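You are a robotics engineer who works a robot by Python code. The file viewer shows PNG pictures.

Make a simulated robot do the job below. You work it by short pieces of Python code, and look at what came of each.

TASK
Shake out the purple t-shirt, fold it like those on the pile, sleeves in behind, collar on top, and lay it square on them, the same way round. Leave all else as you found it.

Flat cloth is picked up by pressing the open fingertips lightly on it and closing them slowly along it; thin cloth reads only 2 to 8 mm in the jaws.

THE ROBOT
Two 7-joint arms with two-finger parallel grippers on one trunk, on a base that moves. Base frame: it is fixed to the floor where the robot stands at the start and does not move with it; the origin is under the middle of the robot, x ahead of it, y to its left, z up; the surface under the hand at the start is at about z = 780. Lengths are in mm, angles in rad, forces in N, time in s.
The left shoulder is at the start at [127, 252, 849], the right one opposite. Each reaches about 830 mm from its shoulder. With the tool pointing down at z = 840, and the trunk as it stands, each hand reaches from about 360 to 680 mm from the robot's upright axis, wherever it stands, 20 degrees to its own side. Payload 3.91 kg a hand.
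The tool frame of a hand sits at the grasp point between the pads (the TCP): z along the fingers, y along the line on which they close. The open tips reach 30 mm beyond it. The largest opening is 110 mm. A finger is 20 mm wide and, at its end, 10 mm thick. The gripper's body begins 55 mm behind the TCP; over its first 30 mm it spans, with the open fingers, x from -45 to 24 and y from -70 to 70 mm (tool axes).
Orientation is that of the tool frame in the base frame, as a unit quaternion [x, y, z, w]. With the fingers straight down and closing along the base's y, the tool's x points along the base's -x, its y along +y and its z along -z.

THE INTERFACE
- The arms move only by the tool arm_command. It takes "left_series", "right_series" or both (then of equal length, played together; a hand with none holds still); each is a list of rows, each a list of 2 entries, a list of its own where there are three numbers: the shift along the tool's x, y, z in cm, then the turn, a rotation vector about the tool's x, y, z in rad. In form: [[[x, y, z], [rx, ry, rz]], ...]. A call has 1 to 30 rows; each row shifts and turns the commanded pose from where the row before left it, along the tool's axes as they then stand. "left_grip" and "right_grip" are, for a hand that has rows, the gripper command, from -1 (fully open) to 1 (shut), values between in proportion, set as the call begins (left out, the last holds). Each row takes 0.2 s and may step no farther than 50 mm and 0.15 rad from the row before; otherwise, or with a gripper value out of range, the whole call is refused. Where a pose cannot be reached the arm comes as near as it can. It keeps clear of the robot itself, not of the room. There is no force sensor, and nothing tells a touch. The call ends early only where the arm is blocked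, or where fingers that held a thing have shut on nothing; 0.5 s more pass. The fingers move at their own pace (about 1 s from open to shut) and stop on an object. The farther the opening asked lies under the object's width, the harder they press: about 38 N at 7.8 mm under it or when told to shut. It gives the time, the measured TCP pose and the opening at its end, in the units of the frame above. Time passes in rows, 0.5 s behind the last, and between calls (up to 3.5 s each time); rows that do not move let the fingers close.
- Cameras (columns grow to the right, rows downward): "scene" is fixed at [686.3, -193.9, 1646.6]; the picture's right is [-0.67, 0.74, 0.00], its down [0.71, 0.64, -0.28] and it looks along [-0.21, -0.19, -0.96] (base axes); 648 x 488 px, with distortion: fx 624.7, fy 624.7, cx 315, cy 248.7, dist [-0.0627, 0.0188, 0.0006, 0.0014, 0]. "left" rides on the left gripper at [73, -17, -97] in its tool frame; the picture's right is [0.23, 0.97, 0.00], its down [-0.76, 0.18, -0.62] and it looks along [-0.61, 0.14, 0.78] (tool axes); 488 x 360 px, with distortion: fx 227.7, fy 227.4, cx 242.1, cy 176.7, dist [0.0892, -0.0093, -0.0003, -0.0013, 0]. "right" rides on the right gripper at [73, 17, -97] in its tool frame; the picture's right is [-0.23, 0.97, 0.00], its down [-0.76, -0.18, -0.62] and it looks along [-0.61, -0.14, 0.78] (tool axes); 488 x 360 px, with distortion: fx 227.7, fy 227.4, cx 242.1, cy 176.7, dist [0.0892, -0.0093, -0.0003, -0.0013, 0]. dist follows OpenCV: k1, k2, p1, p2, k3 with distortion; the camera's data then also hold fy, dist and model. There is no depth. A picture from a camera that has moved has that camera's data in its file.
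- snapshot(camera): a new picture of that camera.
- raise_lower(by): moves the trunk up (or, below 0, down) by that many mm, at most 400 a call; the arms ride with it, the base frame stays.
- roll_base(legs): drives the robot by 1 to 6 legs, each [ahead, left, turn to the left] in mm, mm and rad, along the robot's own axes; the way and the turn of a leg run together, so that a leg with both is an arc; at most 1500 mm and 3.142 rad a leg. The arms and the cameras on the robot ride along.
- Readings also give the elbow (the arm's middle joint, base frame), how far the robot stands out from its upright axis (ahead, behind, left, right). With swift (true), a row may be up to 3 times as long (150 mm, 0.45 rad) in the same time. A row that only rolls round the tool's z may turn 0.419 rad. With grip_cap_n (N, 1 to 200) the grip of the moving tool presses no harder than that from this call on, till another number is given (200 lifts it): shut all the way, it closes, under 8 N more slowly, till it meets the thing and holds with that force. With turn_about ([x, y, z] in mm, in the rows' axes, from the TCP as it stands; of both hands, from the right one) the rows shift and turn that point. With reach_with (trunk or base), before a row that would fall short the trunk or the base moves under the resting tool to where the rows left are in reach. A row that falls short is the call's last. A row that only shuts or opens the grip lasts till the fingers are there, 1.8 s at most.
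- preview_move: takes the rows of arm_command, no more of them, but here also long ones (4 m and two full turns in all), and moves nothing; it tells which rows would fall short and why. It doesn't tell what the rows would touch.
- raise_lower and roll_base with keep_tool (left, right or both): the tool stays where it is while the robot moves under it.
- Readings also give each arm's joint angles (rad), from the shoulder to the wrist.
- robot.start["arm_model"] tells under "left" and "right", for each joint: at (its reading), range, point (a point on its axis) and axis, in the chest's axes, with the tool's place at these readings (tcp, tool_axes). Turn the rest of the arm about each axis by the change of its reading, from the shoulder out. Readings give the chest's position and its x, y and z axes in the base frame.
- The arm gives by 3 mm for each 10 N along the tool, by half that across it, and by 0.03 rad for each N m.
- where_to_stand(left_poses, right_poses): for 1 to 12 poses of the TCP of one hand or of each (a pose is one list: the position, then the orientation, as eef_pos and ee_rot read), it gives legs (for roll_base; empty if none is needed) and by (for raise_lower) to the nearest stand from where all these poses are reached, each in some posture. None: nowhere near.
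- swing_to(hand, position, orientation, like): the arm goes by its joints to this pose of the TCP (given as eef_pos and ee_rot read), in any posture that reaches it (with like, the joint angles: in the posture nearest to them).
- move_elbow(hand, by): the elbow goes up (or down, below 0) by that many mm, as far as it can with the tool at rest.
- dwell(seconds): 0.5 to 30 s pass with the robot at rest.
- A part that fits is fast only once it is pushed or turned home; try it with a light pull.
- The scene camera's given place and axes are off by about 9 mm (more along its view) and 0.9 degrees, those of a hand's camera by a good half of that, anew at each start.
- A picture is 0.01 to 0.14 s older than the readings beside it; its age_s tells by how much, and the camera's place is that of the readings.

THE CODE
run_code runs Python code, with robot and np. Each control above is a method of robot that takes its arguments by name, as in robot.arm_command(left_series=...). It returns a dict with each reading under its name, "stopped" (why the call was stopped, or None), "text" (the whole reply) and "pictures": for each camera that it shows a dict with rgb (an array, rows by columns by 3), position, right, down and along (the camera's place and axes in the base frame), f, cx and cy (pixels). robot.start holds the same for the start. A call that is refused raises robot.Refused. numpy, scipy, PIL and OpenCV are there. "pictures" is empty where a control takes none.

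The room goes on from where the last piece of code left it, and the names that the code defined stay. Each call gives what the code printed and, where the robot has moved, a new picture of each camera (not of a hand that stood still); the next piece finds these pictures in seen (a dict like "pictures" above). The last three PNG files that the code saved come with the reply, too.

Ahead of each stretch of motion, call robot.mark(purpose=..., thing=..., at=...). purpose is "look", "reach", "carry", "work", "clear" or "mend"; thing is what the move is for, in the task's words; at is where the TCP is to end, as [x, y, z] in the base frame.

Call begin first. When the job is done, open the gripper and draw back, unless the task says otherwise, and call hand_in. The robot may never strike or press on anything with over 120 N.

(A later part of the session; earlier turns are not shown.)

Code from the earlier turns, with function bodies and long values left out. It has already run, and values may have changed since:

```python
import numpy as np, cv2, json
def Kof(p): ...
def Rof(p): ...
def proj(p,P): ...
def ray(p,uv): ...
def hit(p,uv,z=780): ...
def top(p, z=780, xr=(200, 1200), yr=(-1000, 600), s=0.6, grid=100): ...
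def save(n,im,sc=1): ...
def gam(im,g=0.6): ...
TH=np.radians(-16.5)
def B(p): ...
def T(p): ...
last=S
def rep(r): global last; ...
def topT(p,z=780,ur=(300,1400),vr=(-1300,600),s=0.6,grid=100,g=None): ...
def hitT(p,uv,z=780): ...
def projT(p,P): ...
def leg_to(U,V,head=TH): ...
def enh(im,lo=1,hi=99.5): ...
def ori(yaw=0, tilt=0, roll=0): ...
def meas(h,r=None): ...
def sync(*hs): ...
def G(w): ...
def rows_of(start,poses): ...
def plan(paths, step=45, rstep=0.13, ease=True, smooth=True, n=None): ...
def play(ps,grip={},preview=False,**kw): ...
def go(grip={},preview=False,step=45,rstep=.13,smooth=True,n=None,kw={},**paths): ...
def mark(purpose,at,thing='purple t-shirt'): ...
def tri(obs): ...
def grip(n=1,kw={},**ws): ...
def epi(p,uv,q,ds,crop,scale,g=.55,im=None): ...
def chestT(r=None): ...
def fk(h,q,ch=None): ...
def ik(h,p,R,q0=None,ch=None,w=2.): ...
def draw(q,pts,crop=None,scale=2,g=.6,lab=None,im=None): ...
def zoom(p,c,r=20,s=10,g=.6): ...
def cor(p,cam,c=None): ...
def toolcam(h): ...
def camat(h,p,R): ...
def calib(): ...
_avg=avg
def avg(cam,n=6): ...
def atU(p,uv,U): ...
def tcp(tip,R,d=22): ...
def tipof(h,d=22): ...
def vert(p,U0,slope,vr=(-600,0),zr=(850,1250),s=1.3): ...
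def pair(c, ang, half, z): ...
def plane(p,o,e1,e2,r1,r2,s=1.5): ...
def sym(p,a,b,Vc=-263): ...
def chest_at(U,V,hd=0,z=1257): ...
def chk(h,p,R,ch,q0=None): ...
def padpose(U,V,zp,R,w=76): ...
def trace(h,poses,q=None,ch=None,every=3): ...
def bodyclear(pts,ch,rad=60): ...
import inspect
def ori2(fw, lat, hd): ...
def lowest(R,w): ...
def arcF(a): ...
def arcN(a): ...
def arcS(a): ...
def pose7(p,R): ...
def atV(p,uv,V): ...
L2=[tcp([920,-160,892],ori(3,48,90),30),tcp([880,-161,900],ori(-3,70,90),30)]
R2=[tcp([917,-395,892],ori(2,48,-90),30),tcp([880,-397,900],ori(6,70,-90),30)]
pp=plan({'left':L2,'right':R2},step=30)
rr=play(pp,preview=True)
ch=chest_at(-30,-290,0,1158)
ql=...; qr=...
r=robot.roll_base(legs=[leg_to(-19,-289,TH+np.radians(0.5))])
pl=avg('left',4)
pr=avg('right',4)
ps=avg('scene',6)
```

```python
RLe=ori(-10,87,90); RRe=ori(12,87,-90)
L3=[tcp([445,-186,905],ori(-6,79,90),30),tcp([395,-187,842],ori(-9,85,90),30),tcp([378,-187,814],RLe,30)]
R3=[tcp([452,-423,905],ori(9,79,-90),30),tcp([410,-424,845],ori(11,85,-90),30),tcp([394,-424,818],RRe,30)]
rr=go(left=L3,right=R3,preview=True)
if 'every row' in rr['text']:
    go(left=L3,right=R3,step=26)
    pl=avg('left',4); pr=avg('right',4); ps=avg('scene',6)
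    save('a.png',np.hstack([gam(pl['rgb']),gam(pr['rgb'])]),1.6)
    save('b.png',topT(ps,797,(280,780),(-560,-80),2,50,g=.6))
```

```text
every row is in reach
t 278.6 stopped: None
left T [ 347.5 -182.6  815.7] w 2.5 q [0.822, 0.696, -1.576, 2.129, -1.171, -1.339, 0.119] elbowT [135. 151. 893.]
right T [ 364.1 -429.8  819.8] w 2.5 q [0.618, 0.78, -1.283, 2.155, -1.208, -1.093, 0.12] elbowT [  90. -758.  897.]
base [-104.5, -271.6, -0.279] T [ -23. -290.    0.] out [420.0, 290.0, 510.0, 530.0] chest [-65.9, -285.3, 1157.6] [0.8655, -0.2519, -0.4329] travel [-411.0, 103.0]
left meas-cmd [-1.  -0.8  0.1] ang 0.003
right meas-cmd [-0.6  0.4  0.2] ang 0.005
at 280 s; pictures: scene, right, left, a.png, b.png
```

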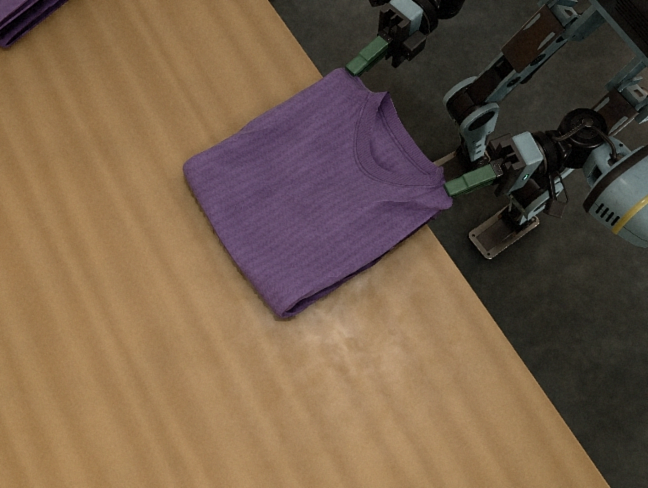

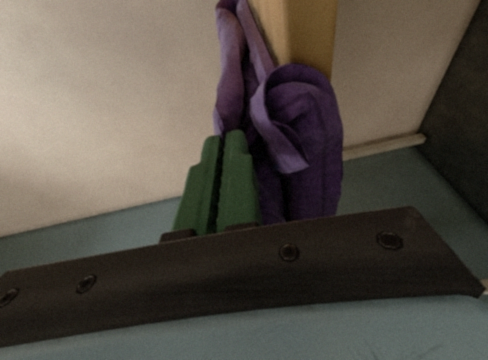

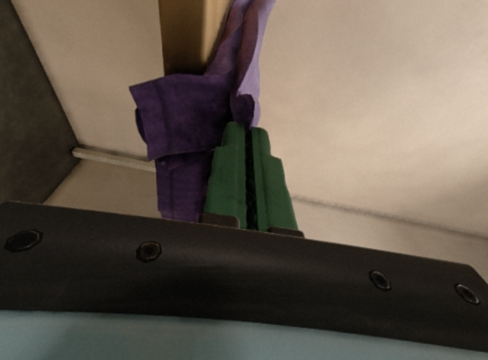

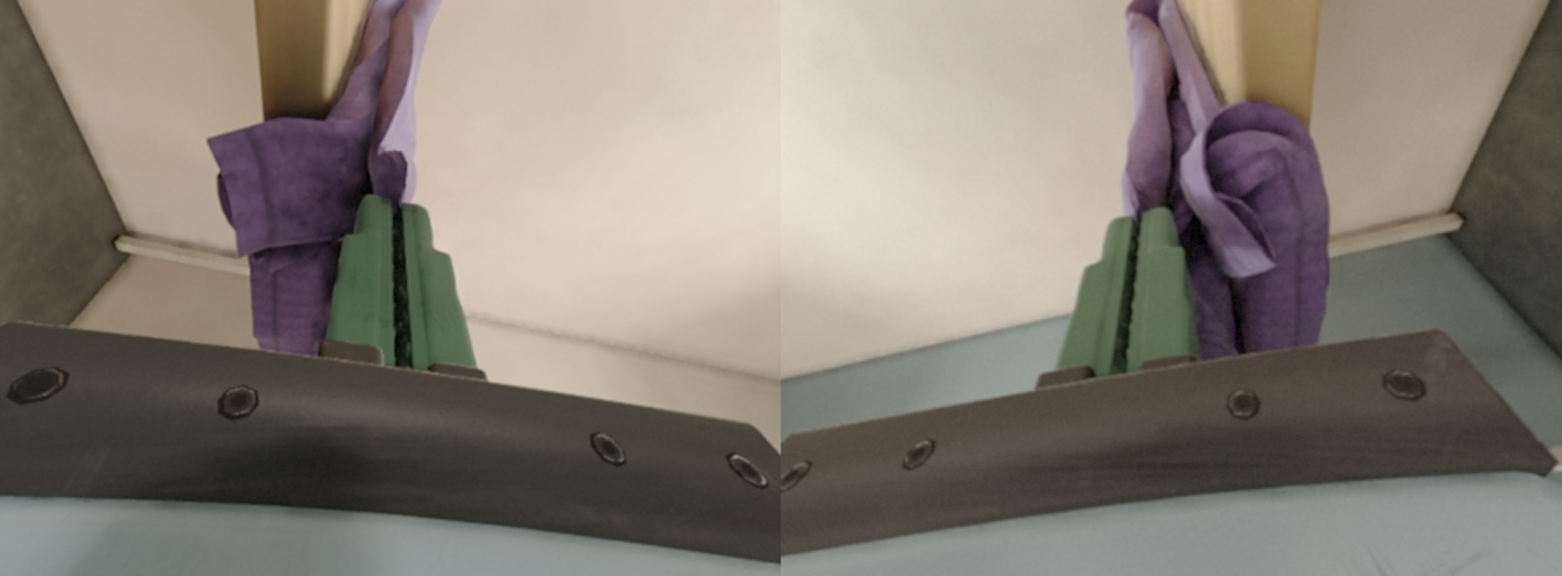

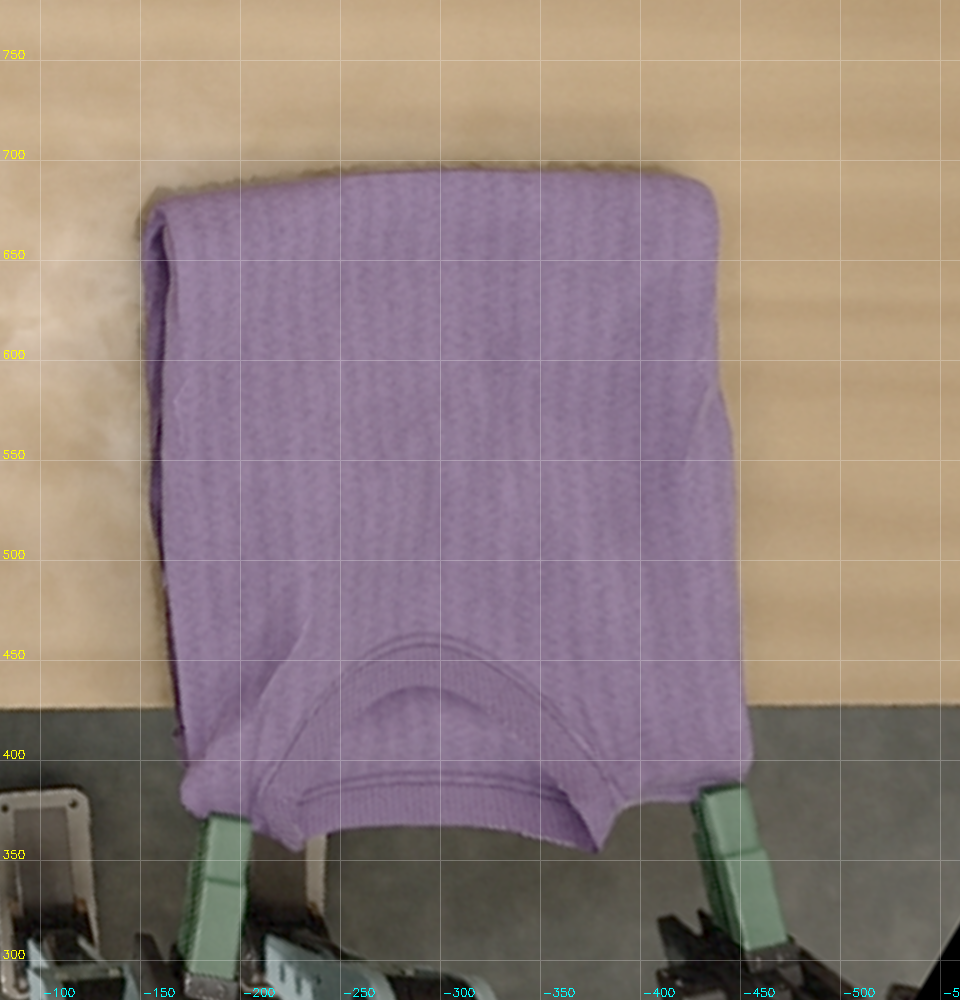

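```python
print(T(pl['position']),T(pr['position']))
for nm,p,uv in [('L hem outer corner',pl,(129,87)),('L flap seam corner',pl,(148,160)),('L hem mid',pl,(157,200)),('L table bottom',pl,(164,60)),('L table top',pl,(203,60)),('R hem',pr,(342,120)),('R hem2',pr,(341,190)),('R flap corner',pr,(309,167)),('R table bottom',pr,(333,60)),('R table top',pr,(290,60))]:
    print(nm,[atU(p,uv,U) for U in (385,400,410,418)])
save('a.png',gam(pl['rgb'][0:240,100:300],.5),4)
save('b.png',gam(pr['rgb'][0:240,180:380],.5),4)
```

```text
[266.45234998 -99.56586477 805.02880816] [ 282.42841487 -518.86308107  798.53571274]
L hem outer corner [array([ 385. , -177.2,  746.2]), array([ 400. , -187. ,  738.7]), array([ 410. , -193.5,  733.8]), array([ 418. , -198.8,  729.8])]
L flap seam corner [array([ 385. , -234.1,  750.4]), array([ 400. , -251.2,  743.4]), array([ 410. , -262.5,  738.8]), array([ 418. , -271.6,  735.1])]
L hem mid [array([ 385. , -286.1,  753.5]), array([ 400. , -309.7,  746.9]), array([ 410. , -325.4,  742.6]), array([ 418. , -338. ,  739.1])]
L table bottom [array([ 385. , -157.2,  766.2]), array([ 400. , -164.5,  761.3]), array([ 410. , -169.3,  758. ]), array([ 418. , -173.2,  755.4])]
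L table top [array([ 385. , -152. ,  785.4]), array([ 400. , -158.7,  782.9]), array([ 410. , -163.1,  781.3]), array([ 418. , -166.6,  779.9])]
R hem [array([ 385. , -428.1,  750.1]), array([ 400. , -414.8,  743. ]), array([ 410. , -406. ,  738.3]), array([ 418. , -398.9,  734.5])]
R hem2 [array([ 385. , -357. ,  742.7]), array([ 400. , -333.3,  734.5]), array([ 410. , -317.5,  729.1]), array([ 418. , -304.9,  724.7])]
R flap corner [array([ 385. , -393.7,  767.9]), array([ 400. , -375.4,  763.4]), array([ 410. , -363.2,  760.4]), array([ 418. , -353.4,  758. ])]
R table bottom [array([ 385. , -463.4,  758.4]), array([ 400. , -455.2,  752.5]), array([ 410. , -449.8,  748.6]), array([ 418. , -445.5,  745.5])]
R table top [array([ 385. , -468.8,  777.2]), array([ 400. , -461.5,  774. ]), array([ 410. , -456.6,  772. ]), array([ 418. , -452.7,  770.3])]
at 280 s; pictures: a.png, b.png
```

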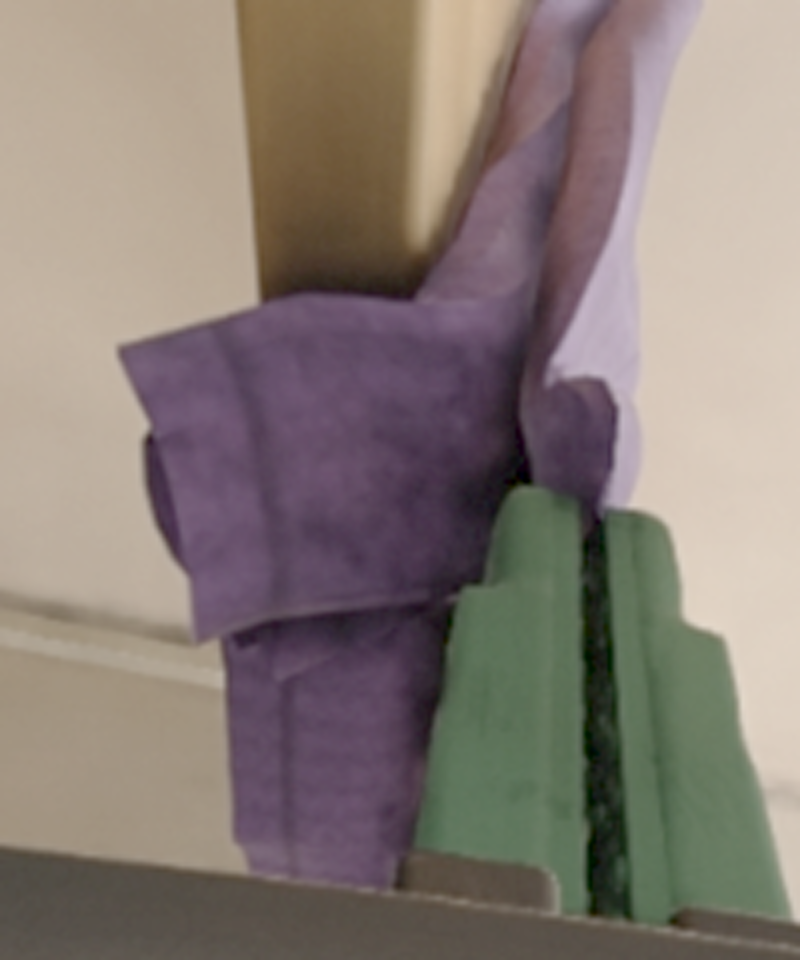

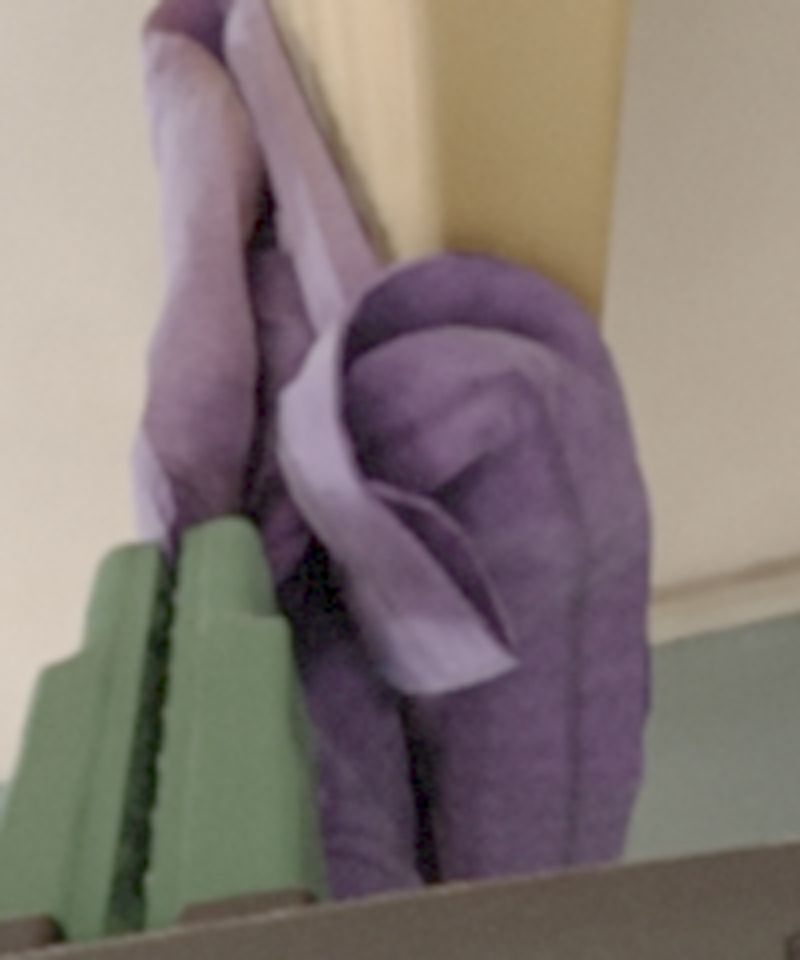

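```python
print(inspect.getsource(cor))
rawR=_avg('right',2); rawL=_avg('left',2)
for nm,p in (('raw',rawR),('cor',pr)):
    print(nm,np.round(T(p['position']),1),atU(p,(290,60),418),atU(p,(335,60),418))
for nm,p in (('raw',rawL),('cor',pl)):
    print(nm,np.round(T(p['position']),1),atU(p,(203,60),418),atU(p,(164,60),418))
ims=[]
for h,ps_ in (('left',(rawL,pl)),('right',(rawR,pr))):
    P,R=meas(h)
    pts=[P+R.apply([10,sy*y,30]) for sy in (-1,1) for y in (1.3,11.3)]
    for p in ps_: ims.append(draw(p,pts,crop=(190,100,290,200),scale=4,lab=['']*4))
save('a.png',np.hstack(ims))
```

```text
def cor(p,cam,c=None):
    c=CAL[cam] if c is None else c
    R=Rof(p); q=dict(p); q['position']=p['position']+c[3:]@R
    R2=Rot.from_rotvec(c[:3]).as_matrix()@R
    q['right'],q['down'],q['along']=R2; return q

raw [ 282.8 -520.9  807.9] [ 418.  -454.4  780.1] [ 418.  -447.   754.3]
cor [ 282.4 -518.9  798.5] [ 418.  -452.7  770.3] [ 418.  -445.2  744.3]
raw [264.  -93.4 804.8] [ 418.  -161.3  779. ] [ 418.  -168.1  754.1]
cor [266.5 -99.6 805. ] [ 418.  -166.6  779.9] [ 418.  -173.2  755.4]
at 284 s; pictures: a.png
```

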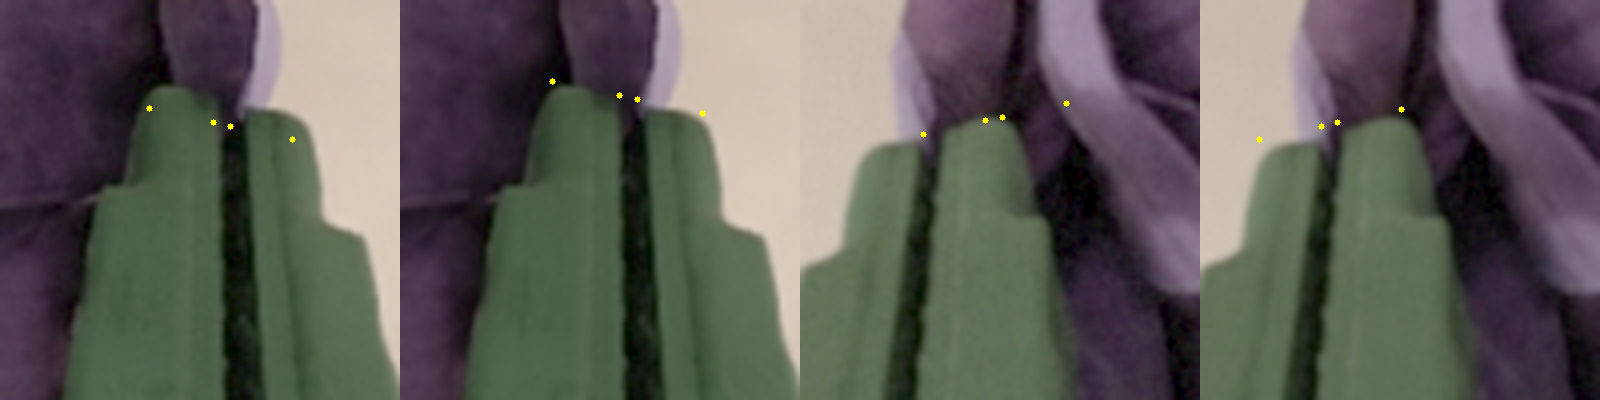

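```python
save('a.png',gam(pl['rgb'][0:230,0:200],.45),4)
for uv in [(12,0),(45,80),(75,146),(78,165),(60,186),(45,201),(76,152)]: print(uv,np.round(hitT(pl,uv,0)))
print(np.round(T(pl['position'])))
```

```text
(12, 0) [1216. -509.    0.]
(45, 80) [1191. -776.    0.]
(75, 146) [ 1183. -1148.    -0.]
(78, 165) [ 1145. -1263.     0.]
(60, 186) [  986. -1262.     0.]
(45, 201) [  881. -1250.     0.]
(76, 152) [ 1172. -1184.     0.]
[ 266. -100.  805.]
at 284 s; pictures: a.png
```

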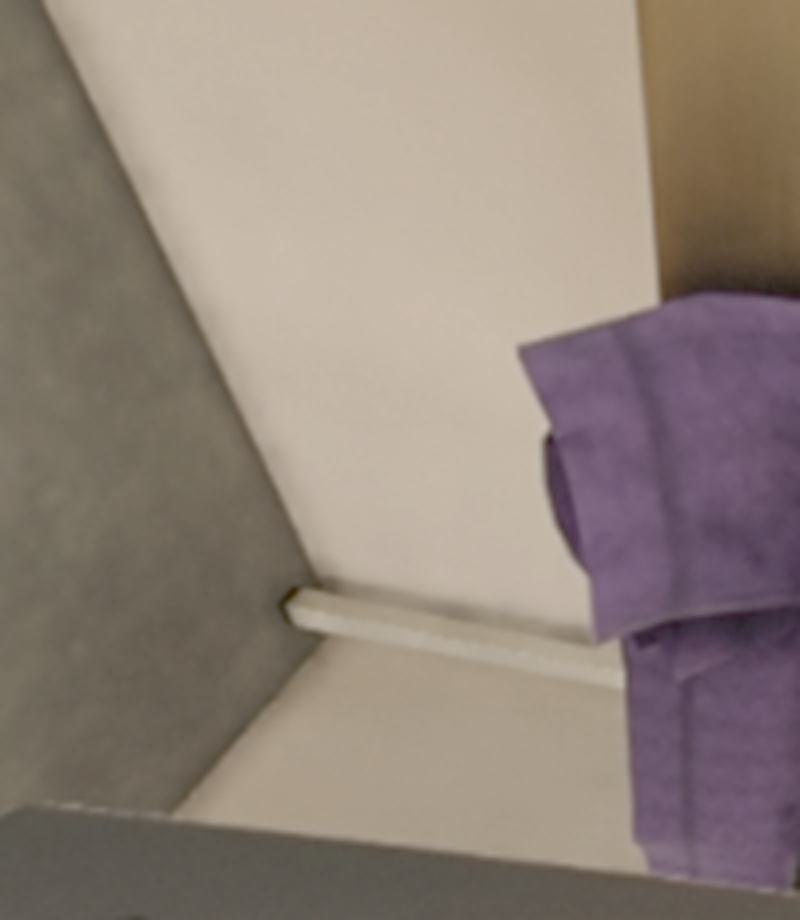

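```python
ax=np.array([np.cos(np.radians(15.3)),np.sin(np.radians(15.3)),0]); lf=np.array([-ax[1],ax[0],0])
Cn=np.array([575,-993,0.])   # middle of the pile's near corners
def lay(s,z,tilt,yl=0,yr=0,half=112):
    c=Cn+ax*s+[0,0,z]
    return tcp(c+lf*half,ori(yl,tilt,90),30),tcp(c-lf*half,ori(yr,tilt,-90),30)
for st in [(200,-720,-15,1200),(180,-680,-25,1200),(150,-760,-10,1200),(220,-650,-30,1200)]:
    ch=chest_at(*st); print('stance',st)
    ql=last['left_joint angles']; qr=last['right_joint angles']
    for s,z,t in [(310,1130,70),(170,1010,72),(35,850,74)]:
        l,r_=lay(s,z,t)
        ql=chk('left',*l,ch,ql); qr=chk('right',*r_,ch,qr); print('    clear',bodyclear(fk('left',ql,ch)[2],ch),bodyclear(fk('right',qr,ch)[2],ch))
```

```text
stance (200, -720, -15, 1200)
left [ 816. -803. 1140.] [ 1.43  0.18 -0.97  1.73 -0.12 -1.73 -0.51] err 0.0 0.0 elbow [ 607. -532. 1060.] wrist [ 638. -803. 1205.]
right [  875. -1019.  1140.] [ 1.59  0.42 -1.04  1.41  0.48 -0.9  -0.83] err 0.0 0.0 elbow [  438. -1161.  1114.] wrist [  697. -1019.  1205.]
    clear 198 246
left [ 681. -840. 1019.] [ 1.19  0.09 -1.28  1.9  -0.43 -1.93 -0.29] err 0.0 0.0 elbow [ 555. -552.  983.] wrist [ 500. -840. 1078.]
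right [  740. -1056.  1019.] [ 1.15  0.77 -0.97  1.94  0.15 -0.86 -0.58] err 0.0 0.0 elbow [  310. -1232.  1031.] wrist [  559. -1056.  1078.]
    clear 149 243
left [ 550. -876.  858.] [ 0.9  -0.06 -1.62  1.62 -0.72 -1.94  0.04] err 0.0 0.0 elbow [ 463. -582.  916.] wrist [ 368. -876.  911.]
right [  609. -1092.   858.] [ 0.4   0.86 -0.66  2.   -0.48 -0.51 -0.3 ] err 0.0 0.0 elbow [  150. -1217.   965.] wrist [  427. -1092.   911.]
    clear 90 219
stance (180, -680, -25, 1200)
left [ 816. -803. 1140.] [ 1.43  0.29 -0.92  1.74 -0.14 -1.78 -0.49] err 0.0 0.0 elbow [ 623. -530. 1062.] wrist [ 638. -803. 1205.]
right [  875. -1019.  1140.] [ 1.65  0.1  -0.96  0.97  0.63 -0.7  -1.18] err 0.0 0.0 elbow [  402. -1072.  1128.] wrist [  697. -1019.  1205.]
    clear 212 201
left [ 681. -840. 1019.] [ 1.2   0.17 -1.21  1.87 -0.44 -1.97 -0.27] err 0.0 0.0 elbow [ 570. -554.  986.] wrist [ 500. -840. 1078.]
right [  740. -1056.  1019.] [ 1.17  0.47 -0.85  1.63  0.35 -0.72 -1.  ] err 0.0 0.0 elbow [  273. -1146.  1004.] wrist [  559. -1056.  1078.]
    clear 169 241
left [ 550. -876.  858.] [ 0.92 -0.04 -1.52  1.56 -0.69 -1.98  0.07] err 0.0 0.0 elbow [ 474. -586.  920.] wrist [ 368. -876.  911.]
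right [  609. -1092.   858.] [ 0.6   0.63 -0.64  1.75  0.11 -0.35 -0.99] err 0.0 0.0 elbow [  121. -1131.   930.] wrist [  427. -1092.   911.]
    clear 115 222
stance (150, -760, -10, 1200)
left [ 816. -803. 1140.] [ 1.5   0.19 -0.99  1.57 -0.02 -1.53 -0.51] err 0.0 0.0 elbow [ 547. -536. 1080.] wrist [ 638. -803. 1205.]
right [  875. -1019.  1140.] [ 1.6   0.35 -1.    1.27  0.42 -0.89 -0.84] err 0.0 0.0 elbow [  437. -1159.  1116.] wrist [  697. -1019.  1205.]
    clear 210 237
left [ 681. -840. 1019.] [ 1.23  0.15 -1.25  1.85 -0.34 -1.75 -0.29] err 0.0 0.0 elbow [ 501. -543.  995.] wrist [ 500. -840. 1078.]
right [  740. -1056.  1019.] [ 1.15  0.69 -0.94  1.86  0.11 -0.92 -0.58] err 0.0 0.0 elbow [  320. -1243.  1022.] wrist [  559. -1056.  1078.]
    clear 172 248
left [ 550. -876.  858.] [ 0.95  0.03 -1.59  1.67 -0.67 -1.8   0.02] err 0.0 0.0 elbow [ 420. -572.  922.] wrist [ 368. -876.  911.]
right [  609. -1092.   858.] [ 0.52  0.84 -0.78  1.96 -0.52 -0.65 -0.21] err 0.0 0.0 elbow [  171. -1256.   963.] wrist [  427. -1092.   911.]
    clear 117 217
stance (220, -650, -30, 1200)
left [ 816. -803. 1140.] [ 1.38  0.28 -0.9   1.84 -0.23 -1.94 -0.5 ] err 0.0 0.0 elbow [ 668. -539. 1048.] wrist [ 638. -803. 1205.]
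right [  875. -1019.  1140.] [ 1.64  0.12 -0.98  1.06  0.69 -0.71 -1.21] err 0.0 0.0 elbow [  403. -1065.  1123.] wrist [  697. -1019.  1205.]
    clear 199 204
left [ 681. -840. 1019.] [ 1.    0.05 -1.06  1.9  -0.73 -1.99 -0.46] err 0.0 0.0 elbow [ 565. -571.  942.] wrist [ 500. -840. 1078.]
right [  740. -1056.  1019.] [ 1.18  0.5  -0.88  1.66  0.45 -0.68 -1.07] err 0.0 0.0 elbow [  267. -1128.  1007.] wrist [  559. -1056.  1078.]
    clear 143 244
left [ 550. -876.  858.] [ 0.75 -0.13 -1.36  1.5  -0.94 -1.95 -0.03] err 0.0 0.0 elbow [ 464. -583.  898.] wrist [ 368. -876.  911.]
right [  609. -1092.   858.] [ 0.64  0.69 -0.71  1.74  0.26 -0.27 -1.09] err 0.0 0.0 elbow [  120. -1110.   944.] wrist [  427. -1092.   911.]
    clear 74 235
at 284 s; pictures: none, as the robot has not moved
```

```python
go(left=[tcp([367,-187,801],RLe,30)],right=[tcp([378,-424,797],RRe,30)],step=14)
ps=avg('scene',3); a=topT(ps,797,(300,740),(-520,-110),2,50,g=.6)
RLh=ori(-20,88,90); RRh=ori(-10,88,-90)
wl=[tcp([348,-186,797],RLe,30),padpose(345,-172,724,RLh,92)]
wr=[tcp([356,-426,793],RRe,30),padpose(345,-408,716,RRh,92)]
pp=plan({'left':wl,'right':wr},step=25); trace('left',pp['left']); trace('right',pp['right'])
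rr=play(pp,preview=True)
if 'every row' in rr['text']:
    mark('reach',tcp([410,-420,778],RRh,30)[0],'folded purple t-shirt')
    grip(left=14,right=14)
    play(pp,grip={'left':92,'right':92})
    pl=avg('left',4); pr=avg('right',4); ps=avg('scene',4)
    save('a.png',np.hstack([gam(pl['rgb'],.5),gam(pr['rgb'],.5)]),1.6)
    save('b.png',np.hstack([a,topT(ps,797,(300,740),(-520,-110),2,50,g=.6)]))
```

```text
t 289.0 stopped: None
left T [ 337.3 -181.9  802.3] w 2.5 q [0.794, 0.691, -1.59, 2.1, -1.213, -1.346, 0.148] elbowT [127. 149. 889.]
right T [ 348.5 -429.6  798.8] w 2.5 q [0.576, 0.77, -1.304, 2.105, -1.288, -1.103, 0.178] elbowT [  79. -755.  893.]
base [-104.4, -271.6, -0.279] T [ -23. -290.    0.] out [400.0, 290.0, 510.0, 530.0] chest [-65.9, -285.3, 1157.5] [0.8655, -0.2519, -0.4329] travel [-411.0, 103.0]
left meas-cmd [-0.2 -0.1 -0.3] ang 0.003
right meas-cmd [-0.2  0.6  0.2] ang 0.004
l 0 [ 324. -181.  801.] [ 0.77  0.69 -1.61  2.11 -1.24 -1.36  0.15] 0.0 0.0
l 3 [ 317. -167.  778.] [ 0.8   0.79 -1.67  2.05 -1.35 -1.23  0.32] 0.0 0.0
l 4 [ 317. -162.  773.] [ 0.81  0.81 -1.68  2.04 -1.37 -1.2   0.37] 0.0 0.0
r 0 [ 334. -432.  797.] [ 0.55  0.78 -1.32  2.11 -1.32 -1.12  0.19] 0.0 0.0
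r 3 [ 316. -411.  771.] [ 0.44  0.51 -1.29  1.94 -1.42 -1.42  0.11] 0.0 0.0
r 4 [ 315. -403.  765.] [ 0.44  0.44 -1.28  1.88 -1.43 -1.47  0.11] 0.0 0.0
every row is in reach
t 294.9 stopped: None
left T [ 337.4 -182.   802.5] w 13.6 q [0.794, 0.691, -1.59, 2.1, -1.211, -1.346, 0.148] elbowT [127. 149. 889.]
right T [ 348.5 -429.6  798.6] w 14.3 q [0.576, 0.77, -1.304, 2.105, -1.288, -1.101, 0.178] elbowT [  79. -755.  893.]
base [-104.5, -271.6, -0.279] T [ -23. -290.    0.] out [400.0, 290.0, 510.0, 530.0] chest [-65.9, -285.3, 1157.5] [0.8655, -0.2519, -0.4329] travel [-411.0, 103.0]
left meas-cmd [-0.1 -0.2 -0.1] ang 0.003
right meas-cmd [-0.2  0.6  0. ] ang 0.004
t 297.0 stopped: None
left T [ 316.5 -162.2  773.1] w 92.4 q [0.798, 0.81, -1.665, 2.039, -1.37, -1.192, 0.363] elbowT [117. 181. 913.]
right T [ 315.6 -401.8  764.9] w 91.8 q [0.438, 0.438, -1.279, 1.881, -1.429, -1.464, 0.108] elbowT [  44. -659.  836.]
base [-104.5, -271.6, -0.279] T [ -23. -290.    0.] out [370.0, 290.0, 540.0, 430.0] chest [-66.1, -285.3, 1158.1] [0.866, -0.2521, -0.4319] travel [-411.0, 103.0]
left meas-cmd [-0.3 -0.4  0.4] ang 0.006
right meas-cmd [0.1 1.  0.2] ang 0.004
at 297 s; pictures: scene, right, left, a.png, b.png
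```

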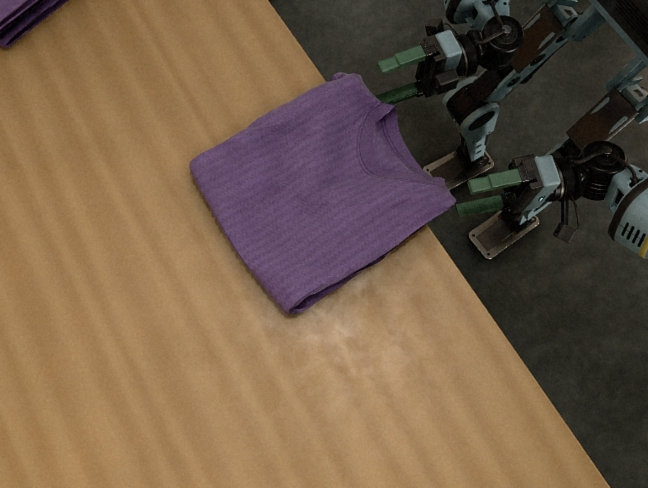

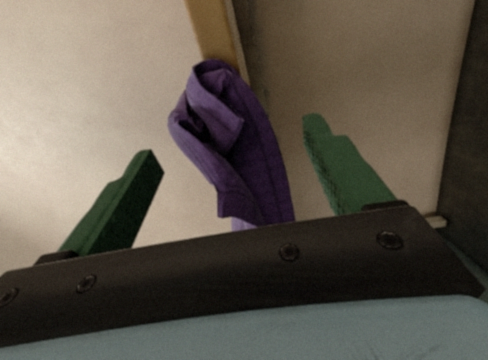

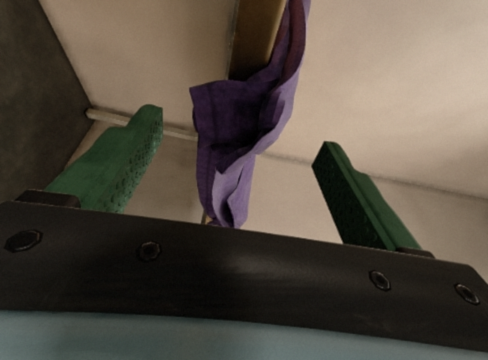

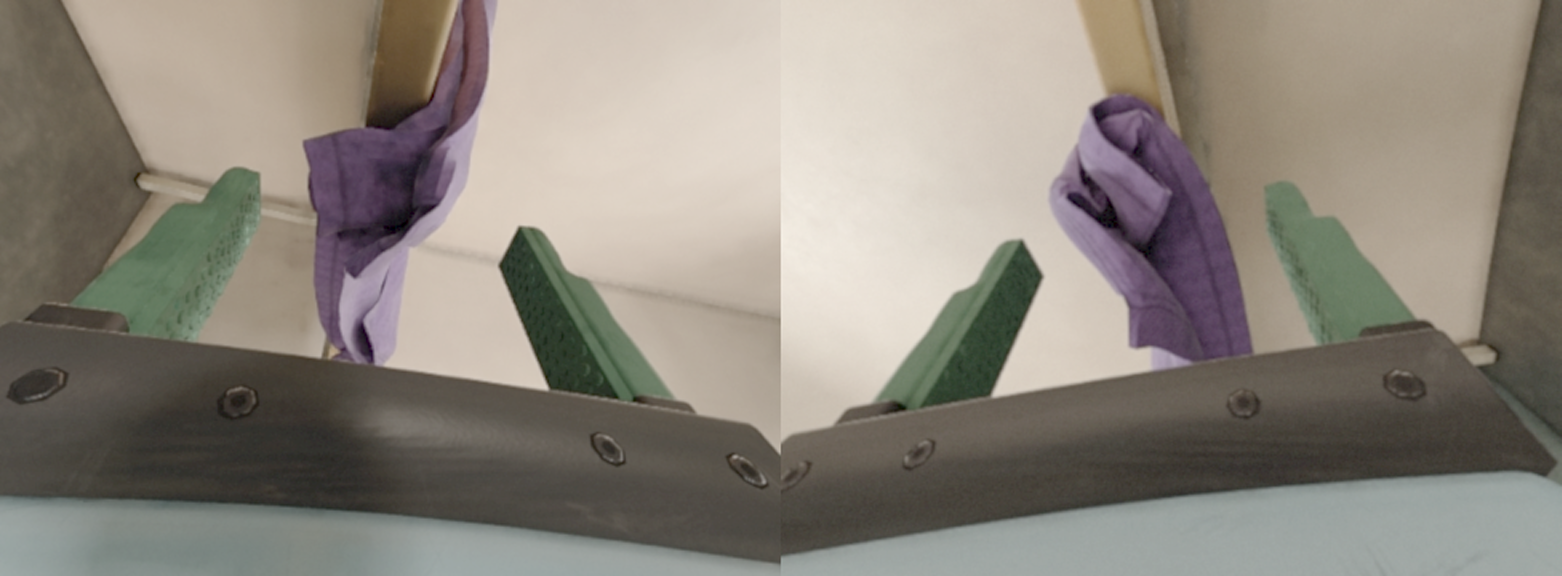

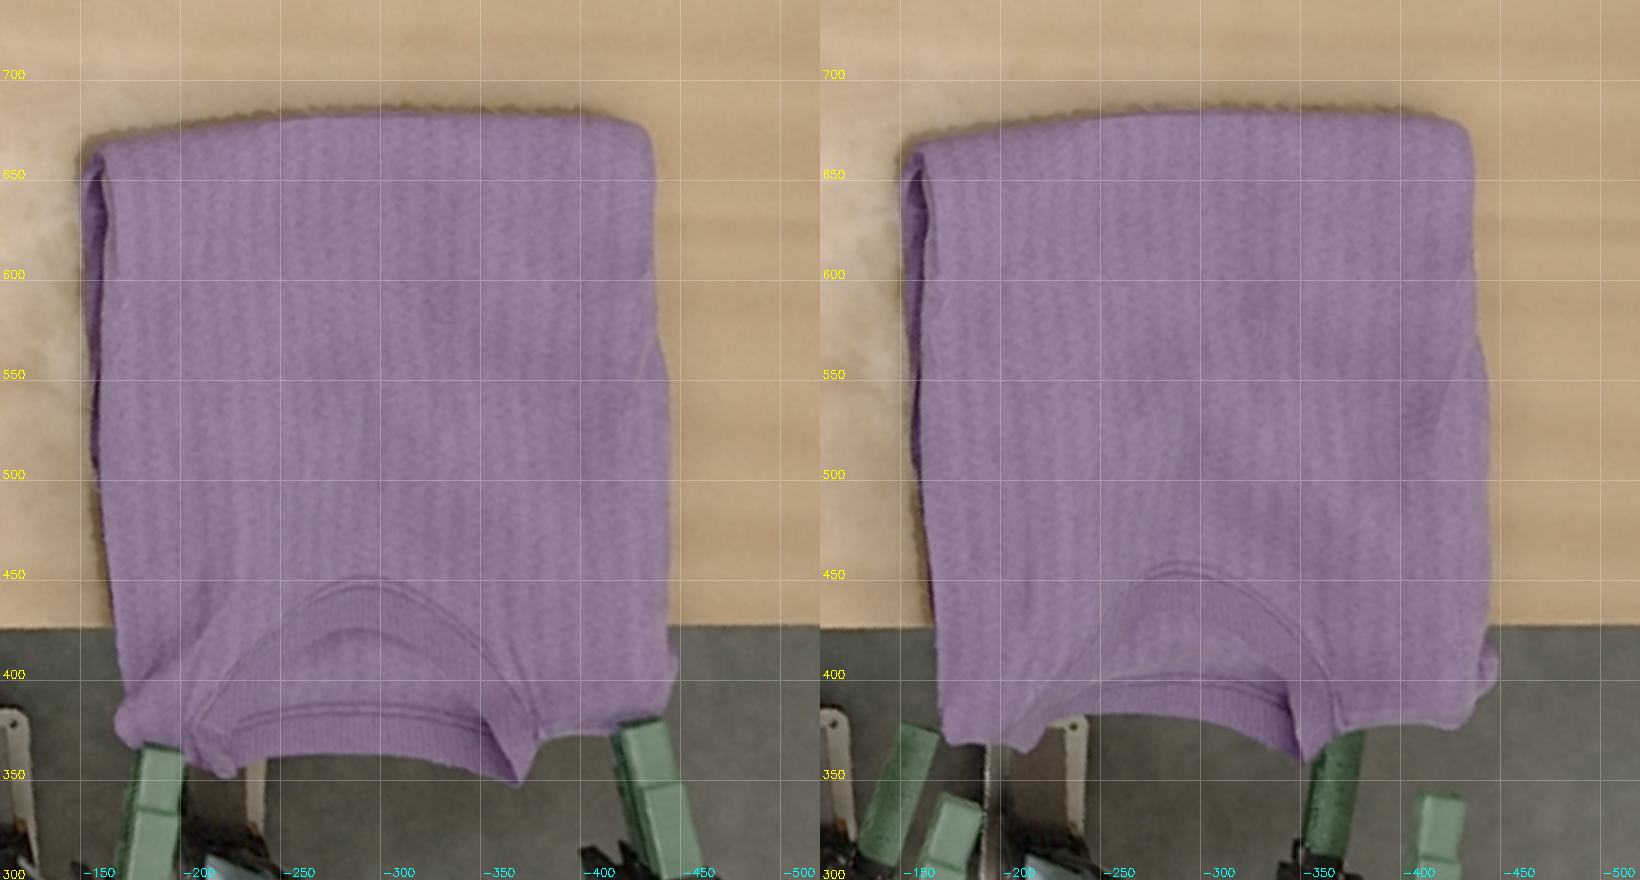

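```python
def cross2(c1,p1,p,uv):
    d1=np.array(p1,float)-c1; d1/=np.linalg.norm(d1); c2=T(p['position']); d2=T(ray(p,uv)[0]); d2/=np.linalg.norm(d2)
    t=np.linalg.lstsq(np.stack([d1,-d2],1),c2-c1,rcond=None)[0]; return np.round(c1+t[0]*d1),np.round(c2+t[1]*d2)
print('L hem corner',cross2(np.array([266.45,-99.57,805.03]),(400,-187,738.7),pl,(190,88)))
for nm,p,uv in [('L hem',pl,(196,125)),('L hem2',pl,(197,170)),('L top',pl,(293,110)),('L top2',pl,(303,40)),('L table top',pl,(276,40)),('L table bot',pl,(233,40)),('R hem',pr,(257,100)),('R hem2',pr,(278,150)),('R top',pr,(168,118)),('R table top',pr,(197,40)),('R table bot',pr,(228,40))]:
    print(nm,[atU(p,uv,U) for U in (375,395,410,418)])
print(tri([(ps,(455,201)),(pl,(272,130))]),tri([(ps,(358,75)),(pr,(170,118))]))
save('a.png',gam(pl['rgb'][0:240,130:350],.45),4)
save('b.png',gam(pr['rgb'][0:240,130:350],.45),4)
```

```text
L hem corner (array([ 424., -203.,  727.]), array([ 419., -208.,  724.]))
L hem [array([ 375. , -203.2,  737.9]), array([ 395. , -225.2,  734.2]), array([ 410. , -241.7,  731.4]), array([ 418. , -250.5,  729.9])]
L hem2 [array([ 375. , -268.1,  740.6]), array([ 395. , -300.6,  737.3]), array([ 410. , -324.9,  734.8]), array([ 418. , -337.9,  733.5])]
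L top [array([ 375. , -168. ,  802.7]), array([ 395. , -184.3,  809.4]), array([ 410. , -196.5,  814.5]), array([ 418. , -203.1,  817.2])]
L top2 [array([ 375. , -125.7,  790.3]), array([ 395. , -135.2,  795.1]), array([ 410. , -142.3,  798.6]), array([ 418. , -146.1,  800.5])]
L table top [array([ 375. , -128.9,  777.3]), array([ 395. , -138.9,  779.9]), array([ 410. , -146.4,  781.9]), array([ 418. , -150.4,  783. ])]
L table bot [array([ 375. , -134.5,  755.8]), array([ 395. , -145.4,  755. ]), array([ 410. , -153.5,  754.4]), array([ 418. , -157.9,  754. ])]
R hem [array([ 375. , -424.1,  738.4]), array([ 395. , -420.5,  738. ]), array([ 410. , -417.8,  737.7]), array([ 418. , -416.3,  737.5])]
R hem2 [array([ 375. , -383.5,  729.9]), array([ 395. , -375.1,  728.5]), array([ 410. , -368.7,  727.4]), array([ 418. , -365.4,  726.8])]
R top [array([ 375. , -426.5,  804. ]), array([ 395. , -423.2,  811.4]), array([ 410. , -420.7,  816.9]), array([ 418. , -419.4,  819.9])]
R table top [array([ 375. , -466.8,  767.7]), array([ 395. , -468.3,  770.7]), array([ 410. , -469.4,  773. ]), array([ 418. , -470. ,  774.2])]
R table bot [array([ 375. , -462.6,  749. ]), array([ 395. , -463.5,  749.8]), array([ 410. , -464.3,  750.4]), array([ 418. , -464.6,  750.8])]
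(array([ 365.14909121, -176.92541901,  790.81722565]), [array([ 0.6, -1.7]), array([-0.7, -3.9])]) (array([ 380.81768054, -424.71636242,  804.44565788]), [array([-0.2, -0.4]), array([0.6, 0.6])])
at 297 s; pictures: a.png, b.png
```

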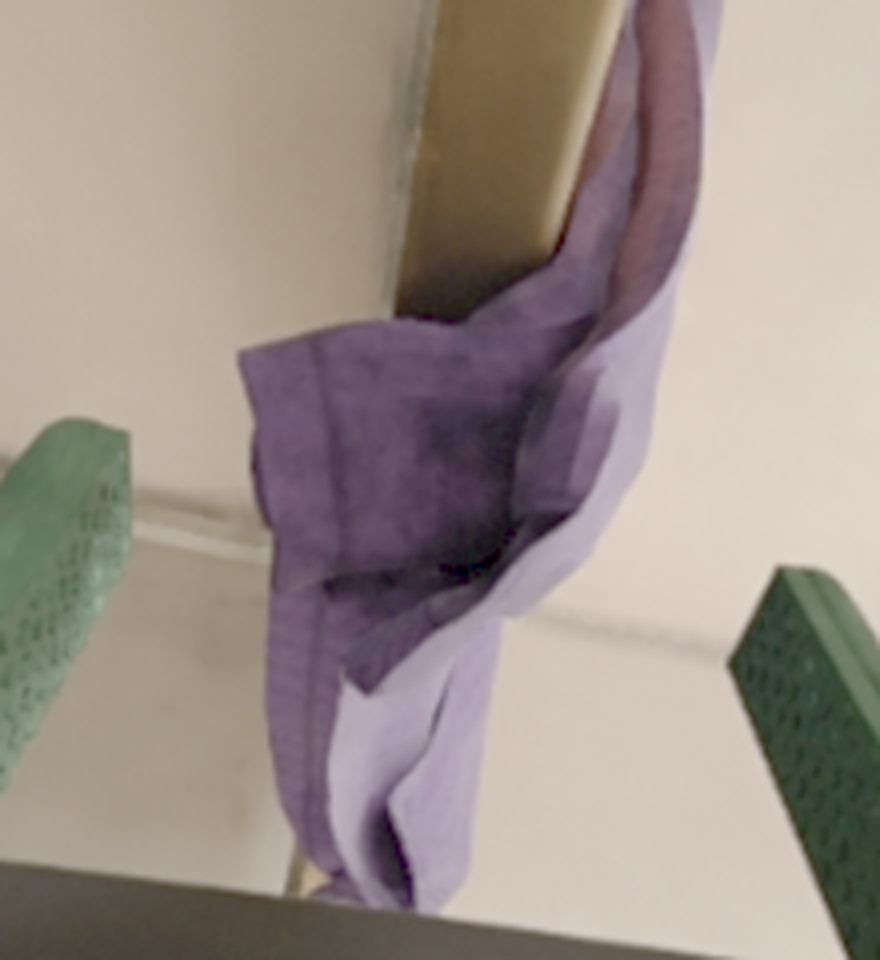

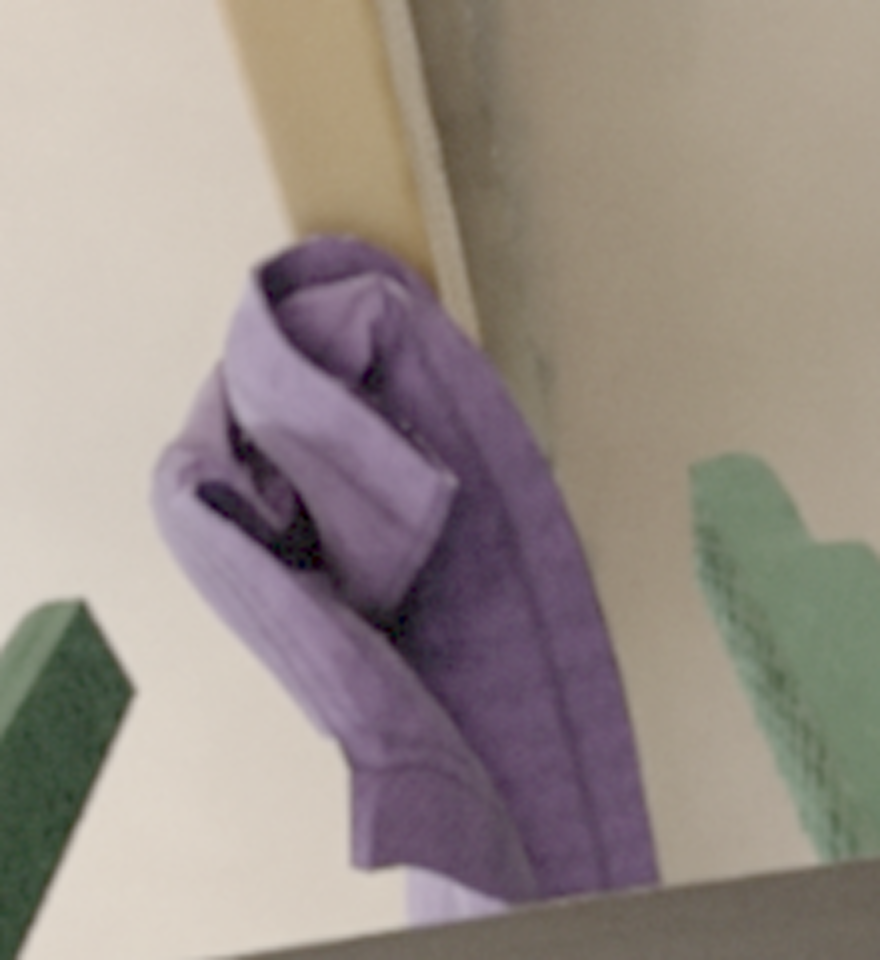

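```python
wl=[padpose(365,-179,715,RLh,104),padpose(434,-205,715,RLh,104)]
wr=[padpose(365,-405,719,RRh,104),padpose(432,-416,719,RRh,104)]
rr=go(left=wl,right=wr,preview=True)
if 'every row' in rr['text']:
    go(left=wl,right=wr,grip={'left':104,'right':104},step=22)
    pl=avg('left',3); pr=avg('right',3)
    save('a.png',np.hstack([gam(pl['rgb'][0:250,90:390],.5),gam(pr['rgb'][0:250,90:390],.5)]),2.6)
```

```text
every row is in reach
t 298.6 stopped: None
left T [ 405.3 -195.4  769.6] w 104.2 q [0.937, 0.672, -1.588, 1.873, -1.204, -1.072, 0.363] elbowT [165. 144. 902.]
right T [ 402.5 -409.6  773.5] w 103.8 q [0.586, 0.421, -1.183, 1.815, -1.267, -1.353, 0.089] elbowT [  93. -655.  838.]
base [-104.5, -271.6, -0.279] T [ -23. -290.    0.] out [460.0, 290.0, 500.0, 430.0] chest [-65.9, -285.3, 1157.7] [0.8656, -0.2519, -0.4327] travel [-411.0, 103.0]
left meas-cmd [-0.5 -0.7 -0.1] ang 0.006
right meas-cmd [ 0.   1.1 -0.2] ang 0.005
at 299 s; pictures: scene, right, left, a.png
```

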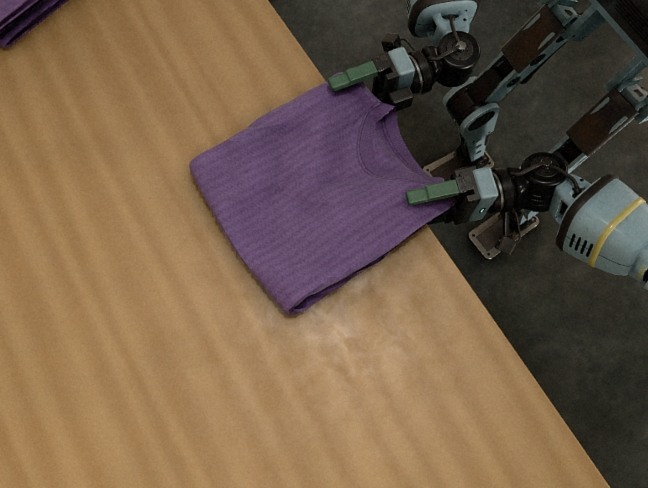

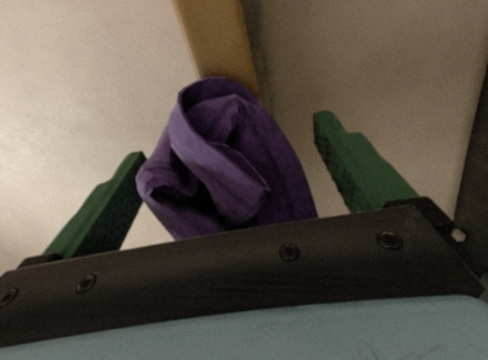

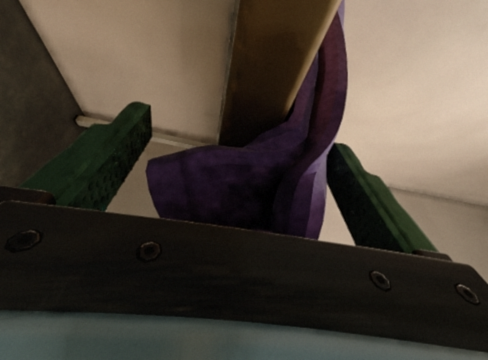

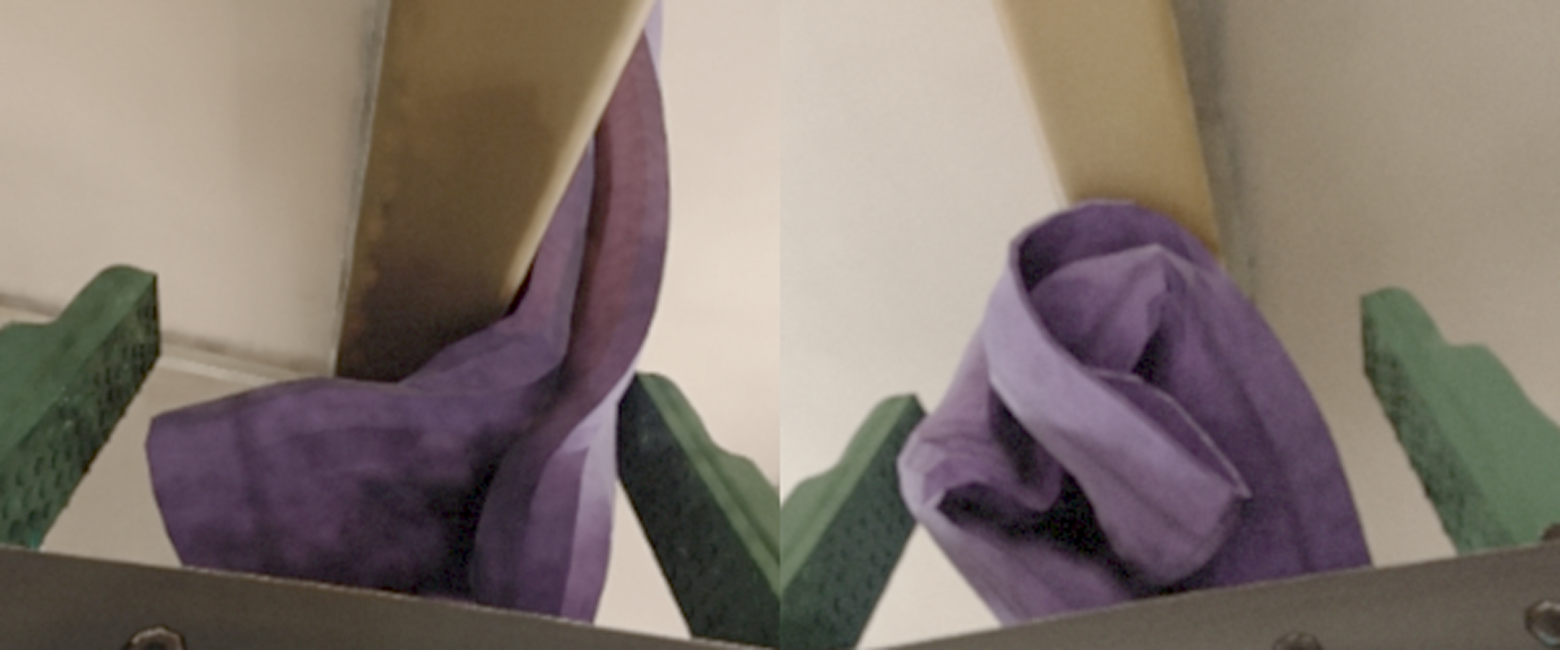

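```python
wl=[padpose(431,-204,730,RLh,104),padpose(422,-201,743,RLh,104),padpose(412,-198,751,RLh,104),padpose(409,-197,768,RLh,104)]
wr=[padpose(433,-416,735,RRh,104),padpose(424,-415,742,RRh,104),padpose(412,-414,746,RRh,104),padpose(410,-413,762,RRh,104)]
go(left=wl,right=wr,step=10)
pl=avg('left',3); pr=avg('right',3)
save('a.png',np.hstack([gam(pl['rgb'][0:250,90:390],.5),gam(pr['rgb'][0:250,90:390],.5)]),2.6)
```

```text
t 301.1 stopped: None
left T [ 380.6 -187.6  823.2] w 104.5 q [0.941, 0.764, -1.585, 2.108, -1.131, -1.122, 0.211] elbowT [157. 170. 919.]
right T [ 381.  -406.5  816.5] w 103.8 q [0.55, 0.442, -1.178, 1.991, -1.265, -1.395, -0.051] elbowT [  81. -661.  839.]
base [-104.5, -271.6, -0.279] T [ -23. -290.    0.] out [440.0, 290.0, 530.0, 440.0] chest [-66.0, -285.4, 1157.7] [0.8657, -0.252, -0.4326] travel [-411.0, 103.0]
left meas-cmd [-0.3 -0.9  0.5] ang 0.004
right meas-cmd [ 0.5  1.2 -0.2] ang 0.002
at 302 s; pictures: scene, right, left, a.png
```

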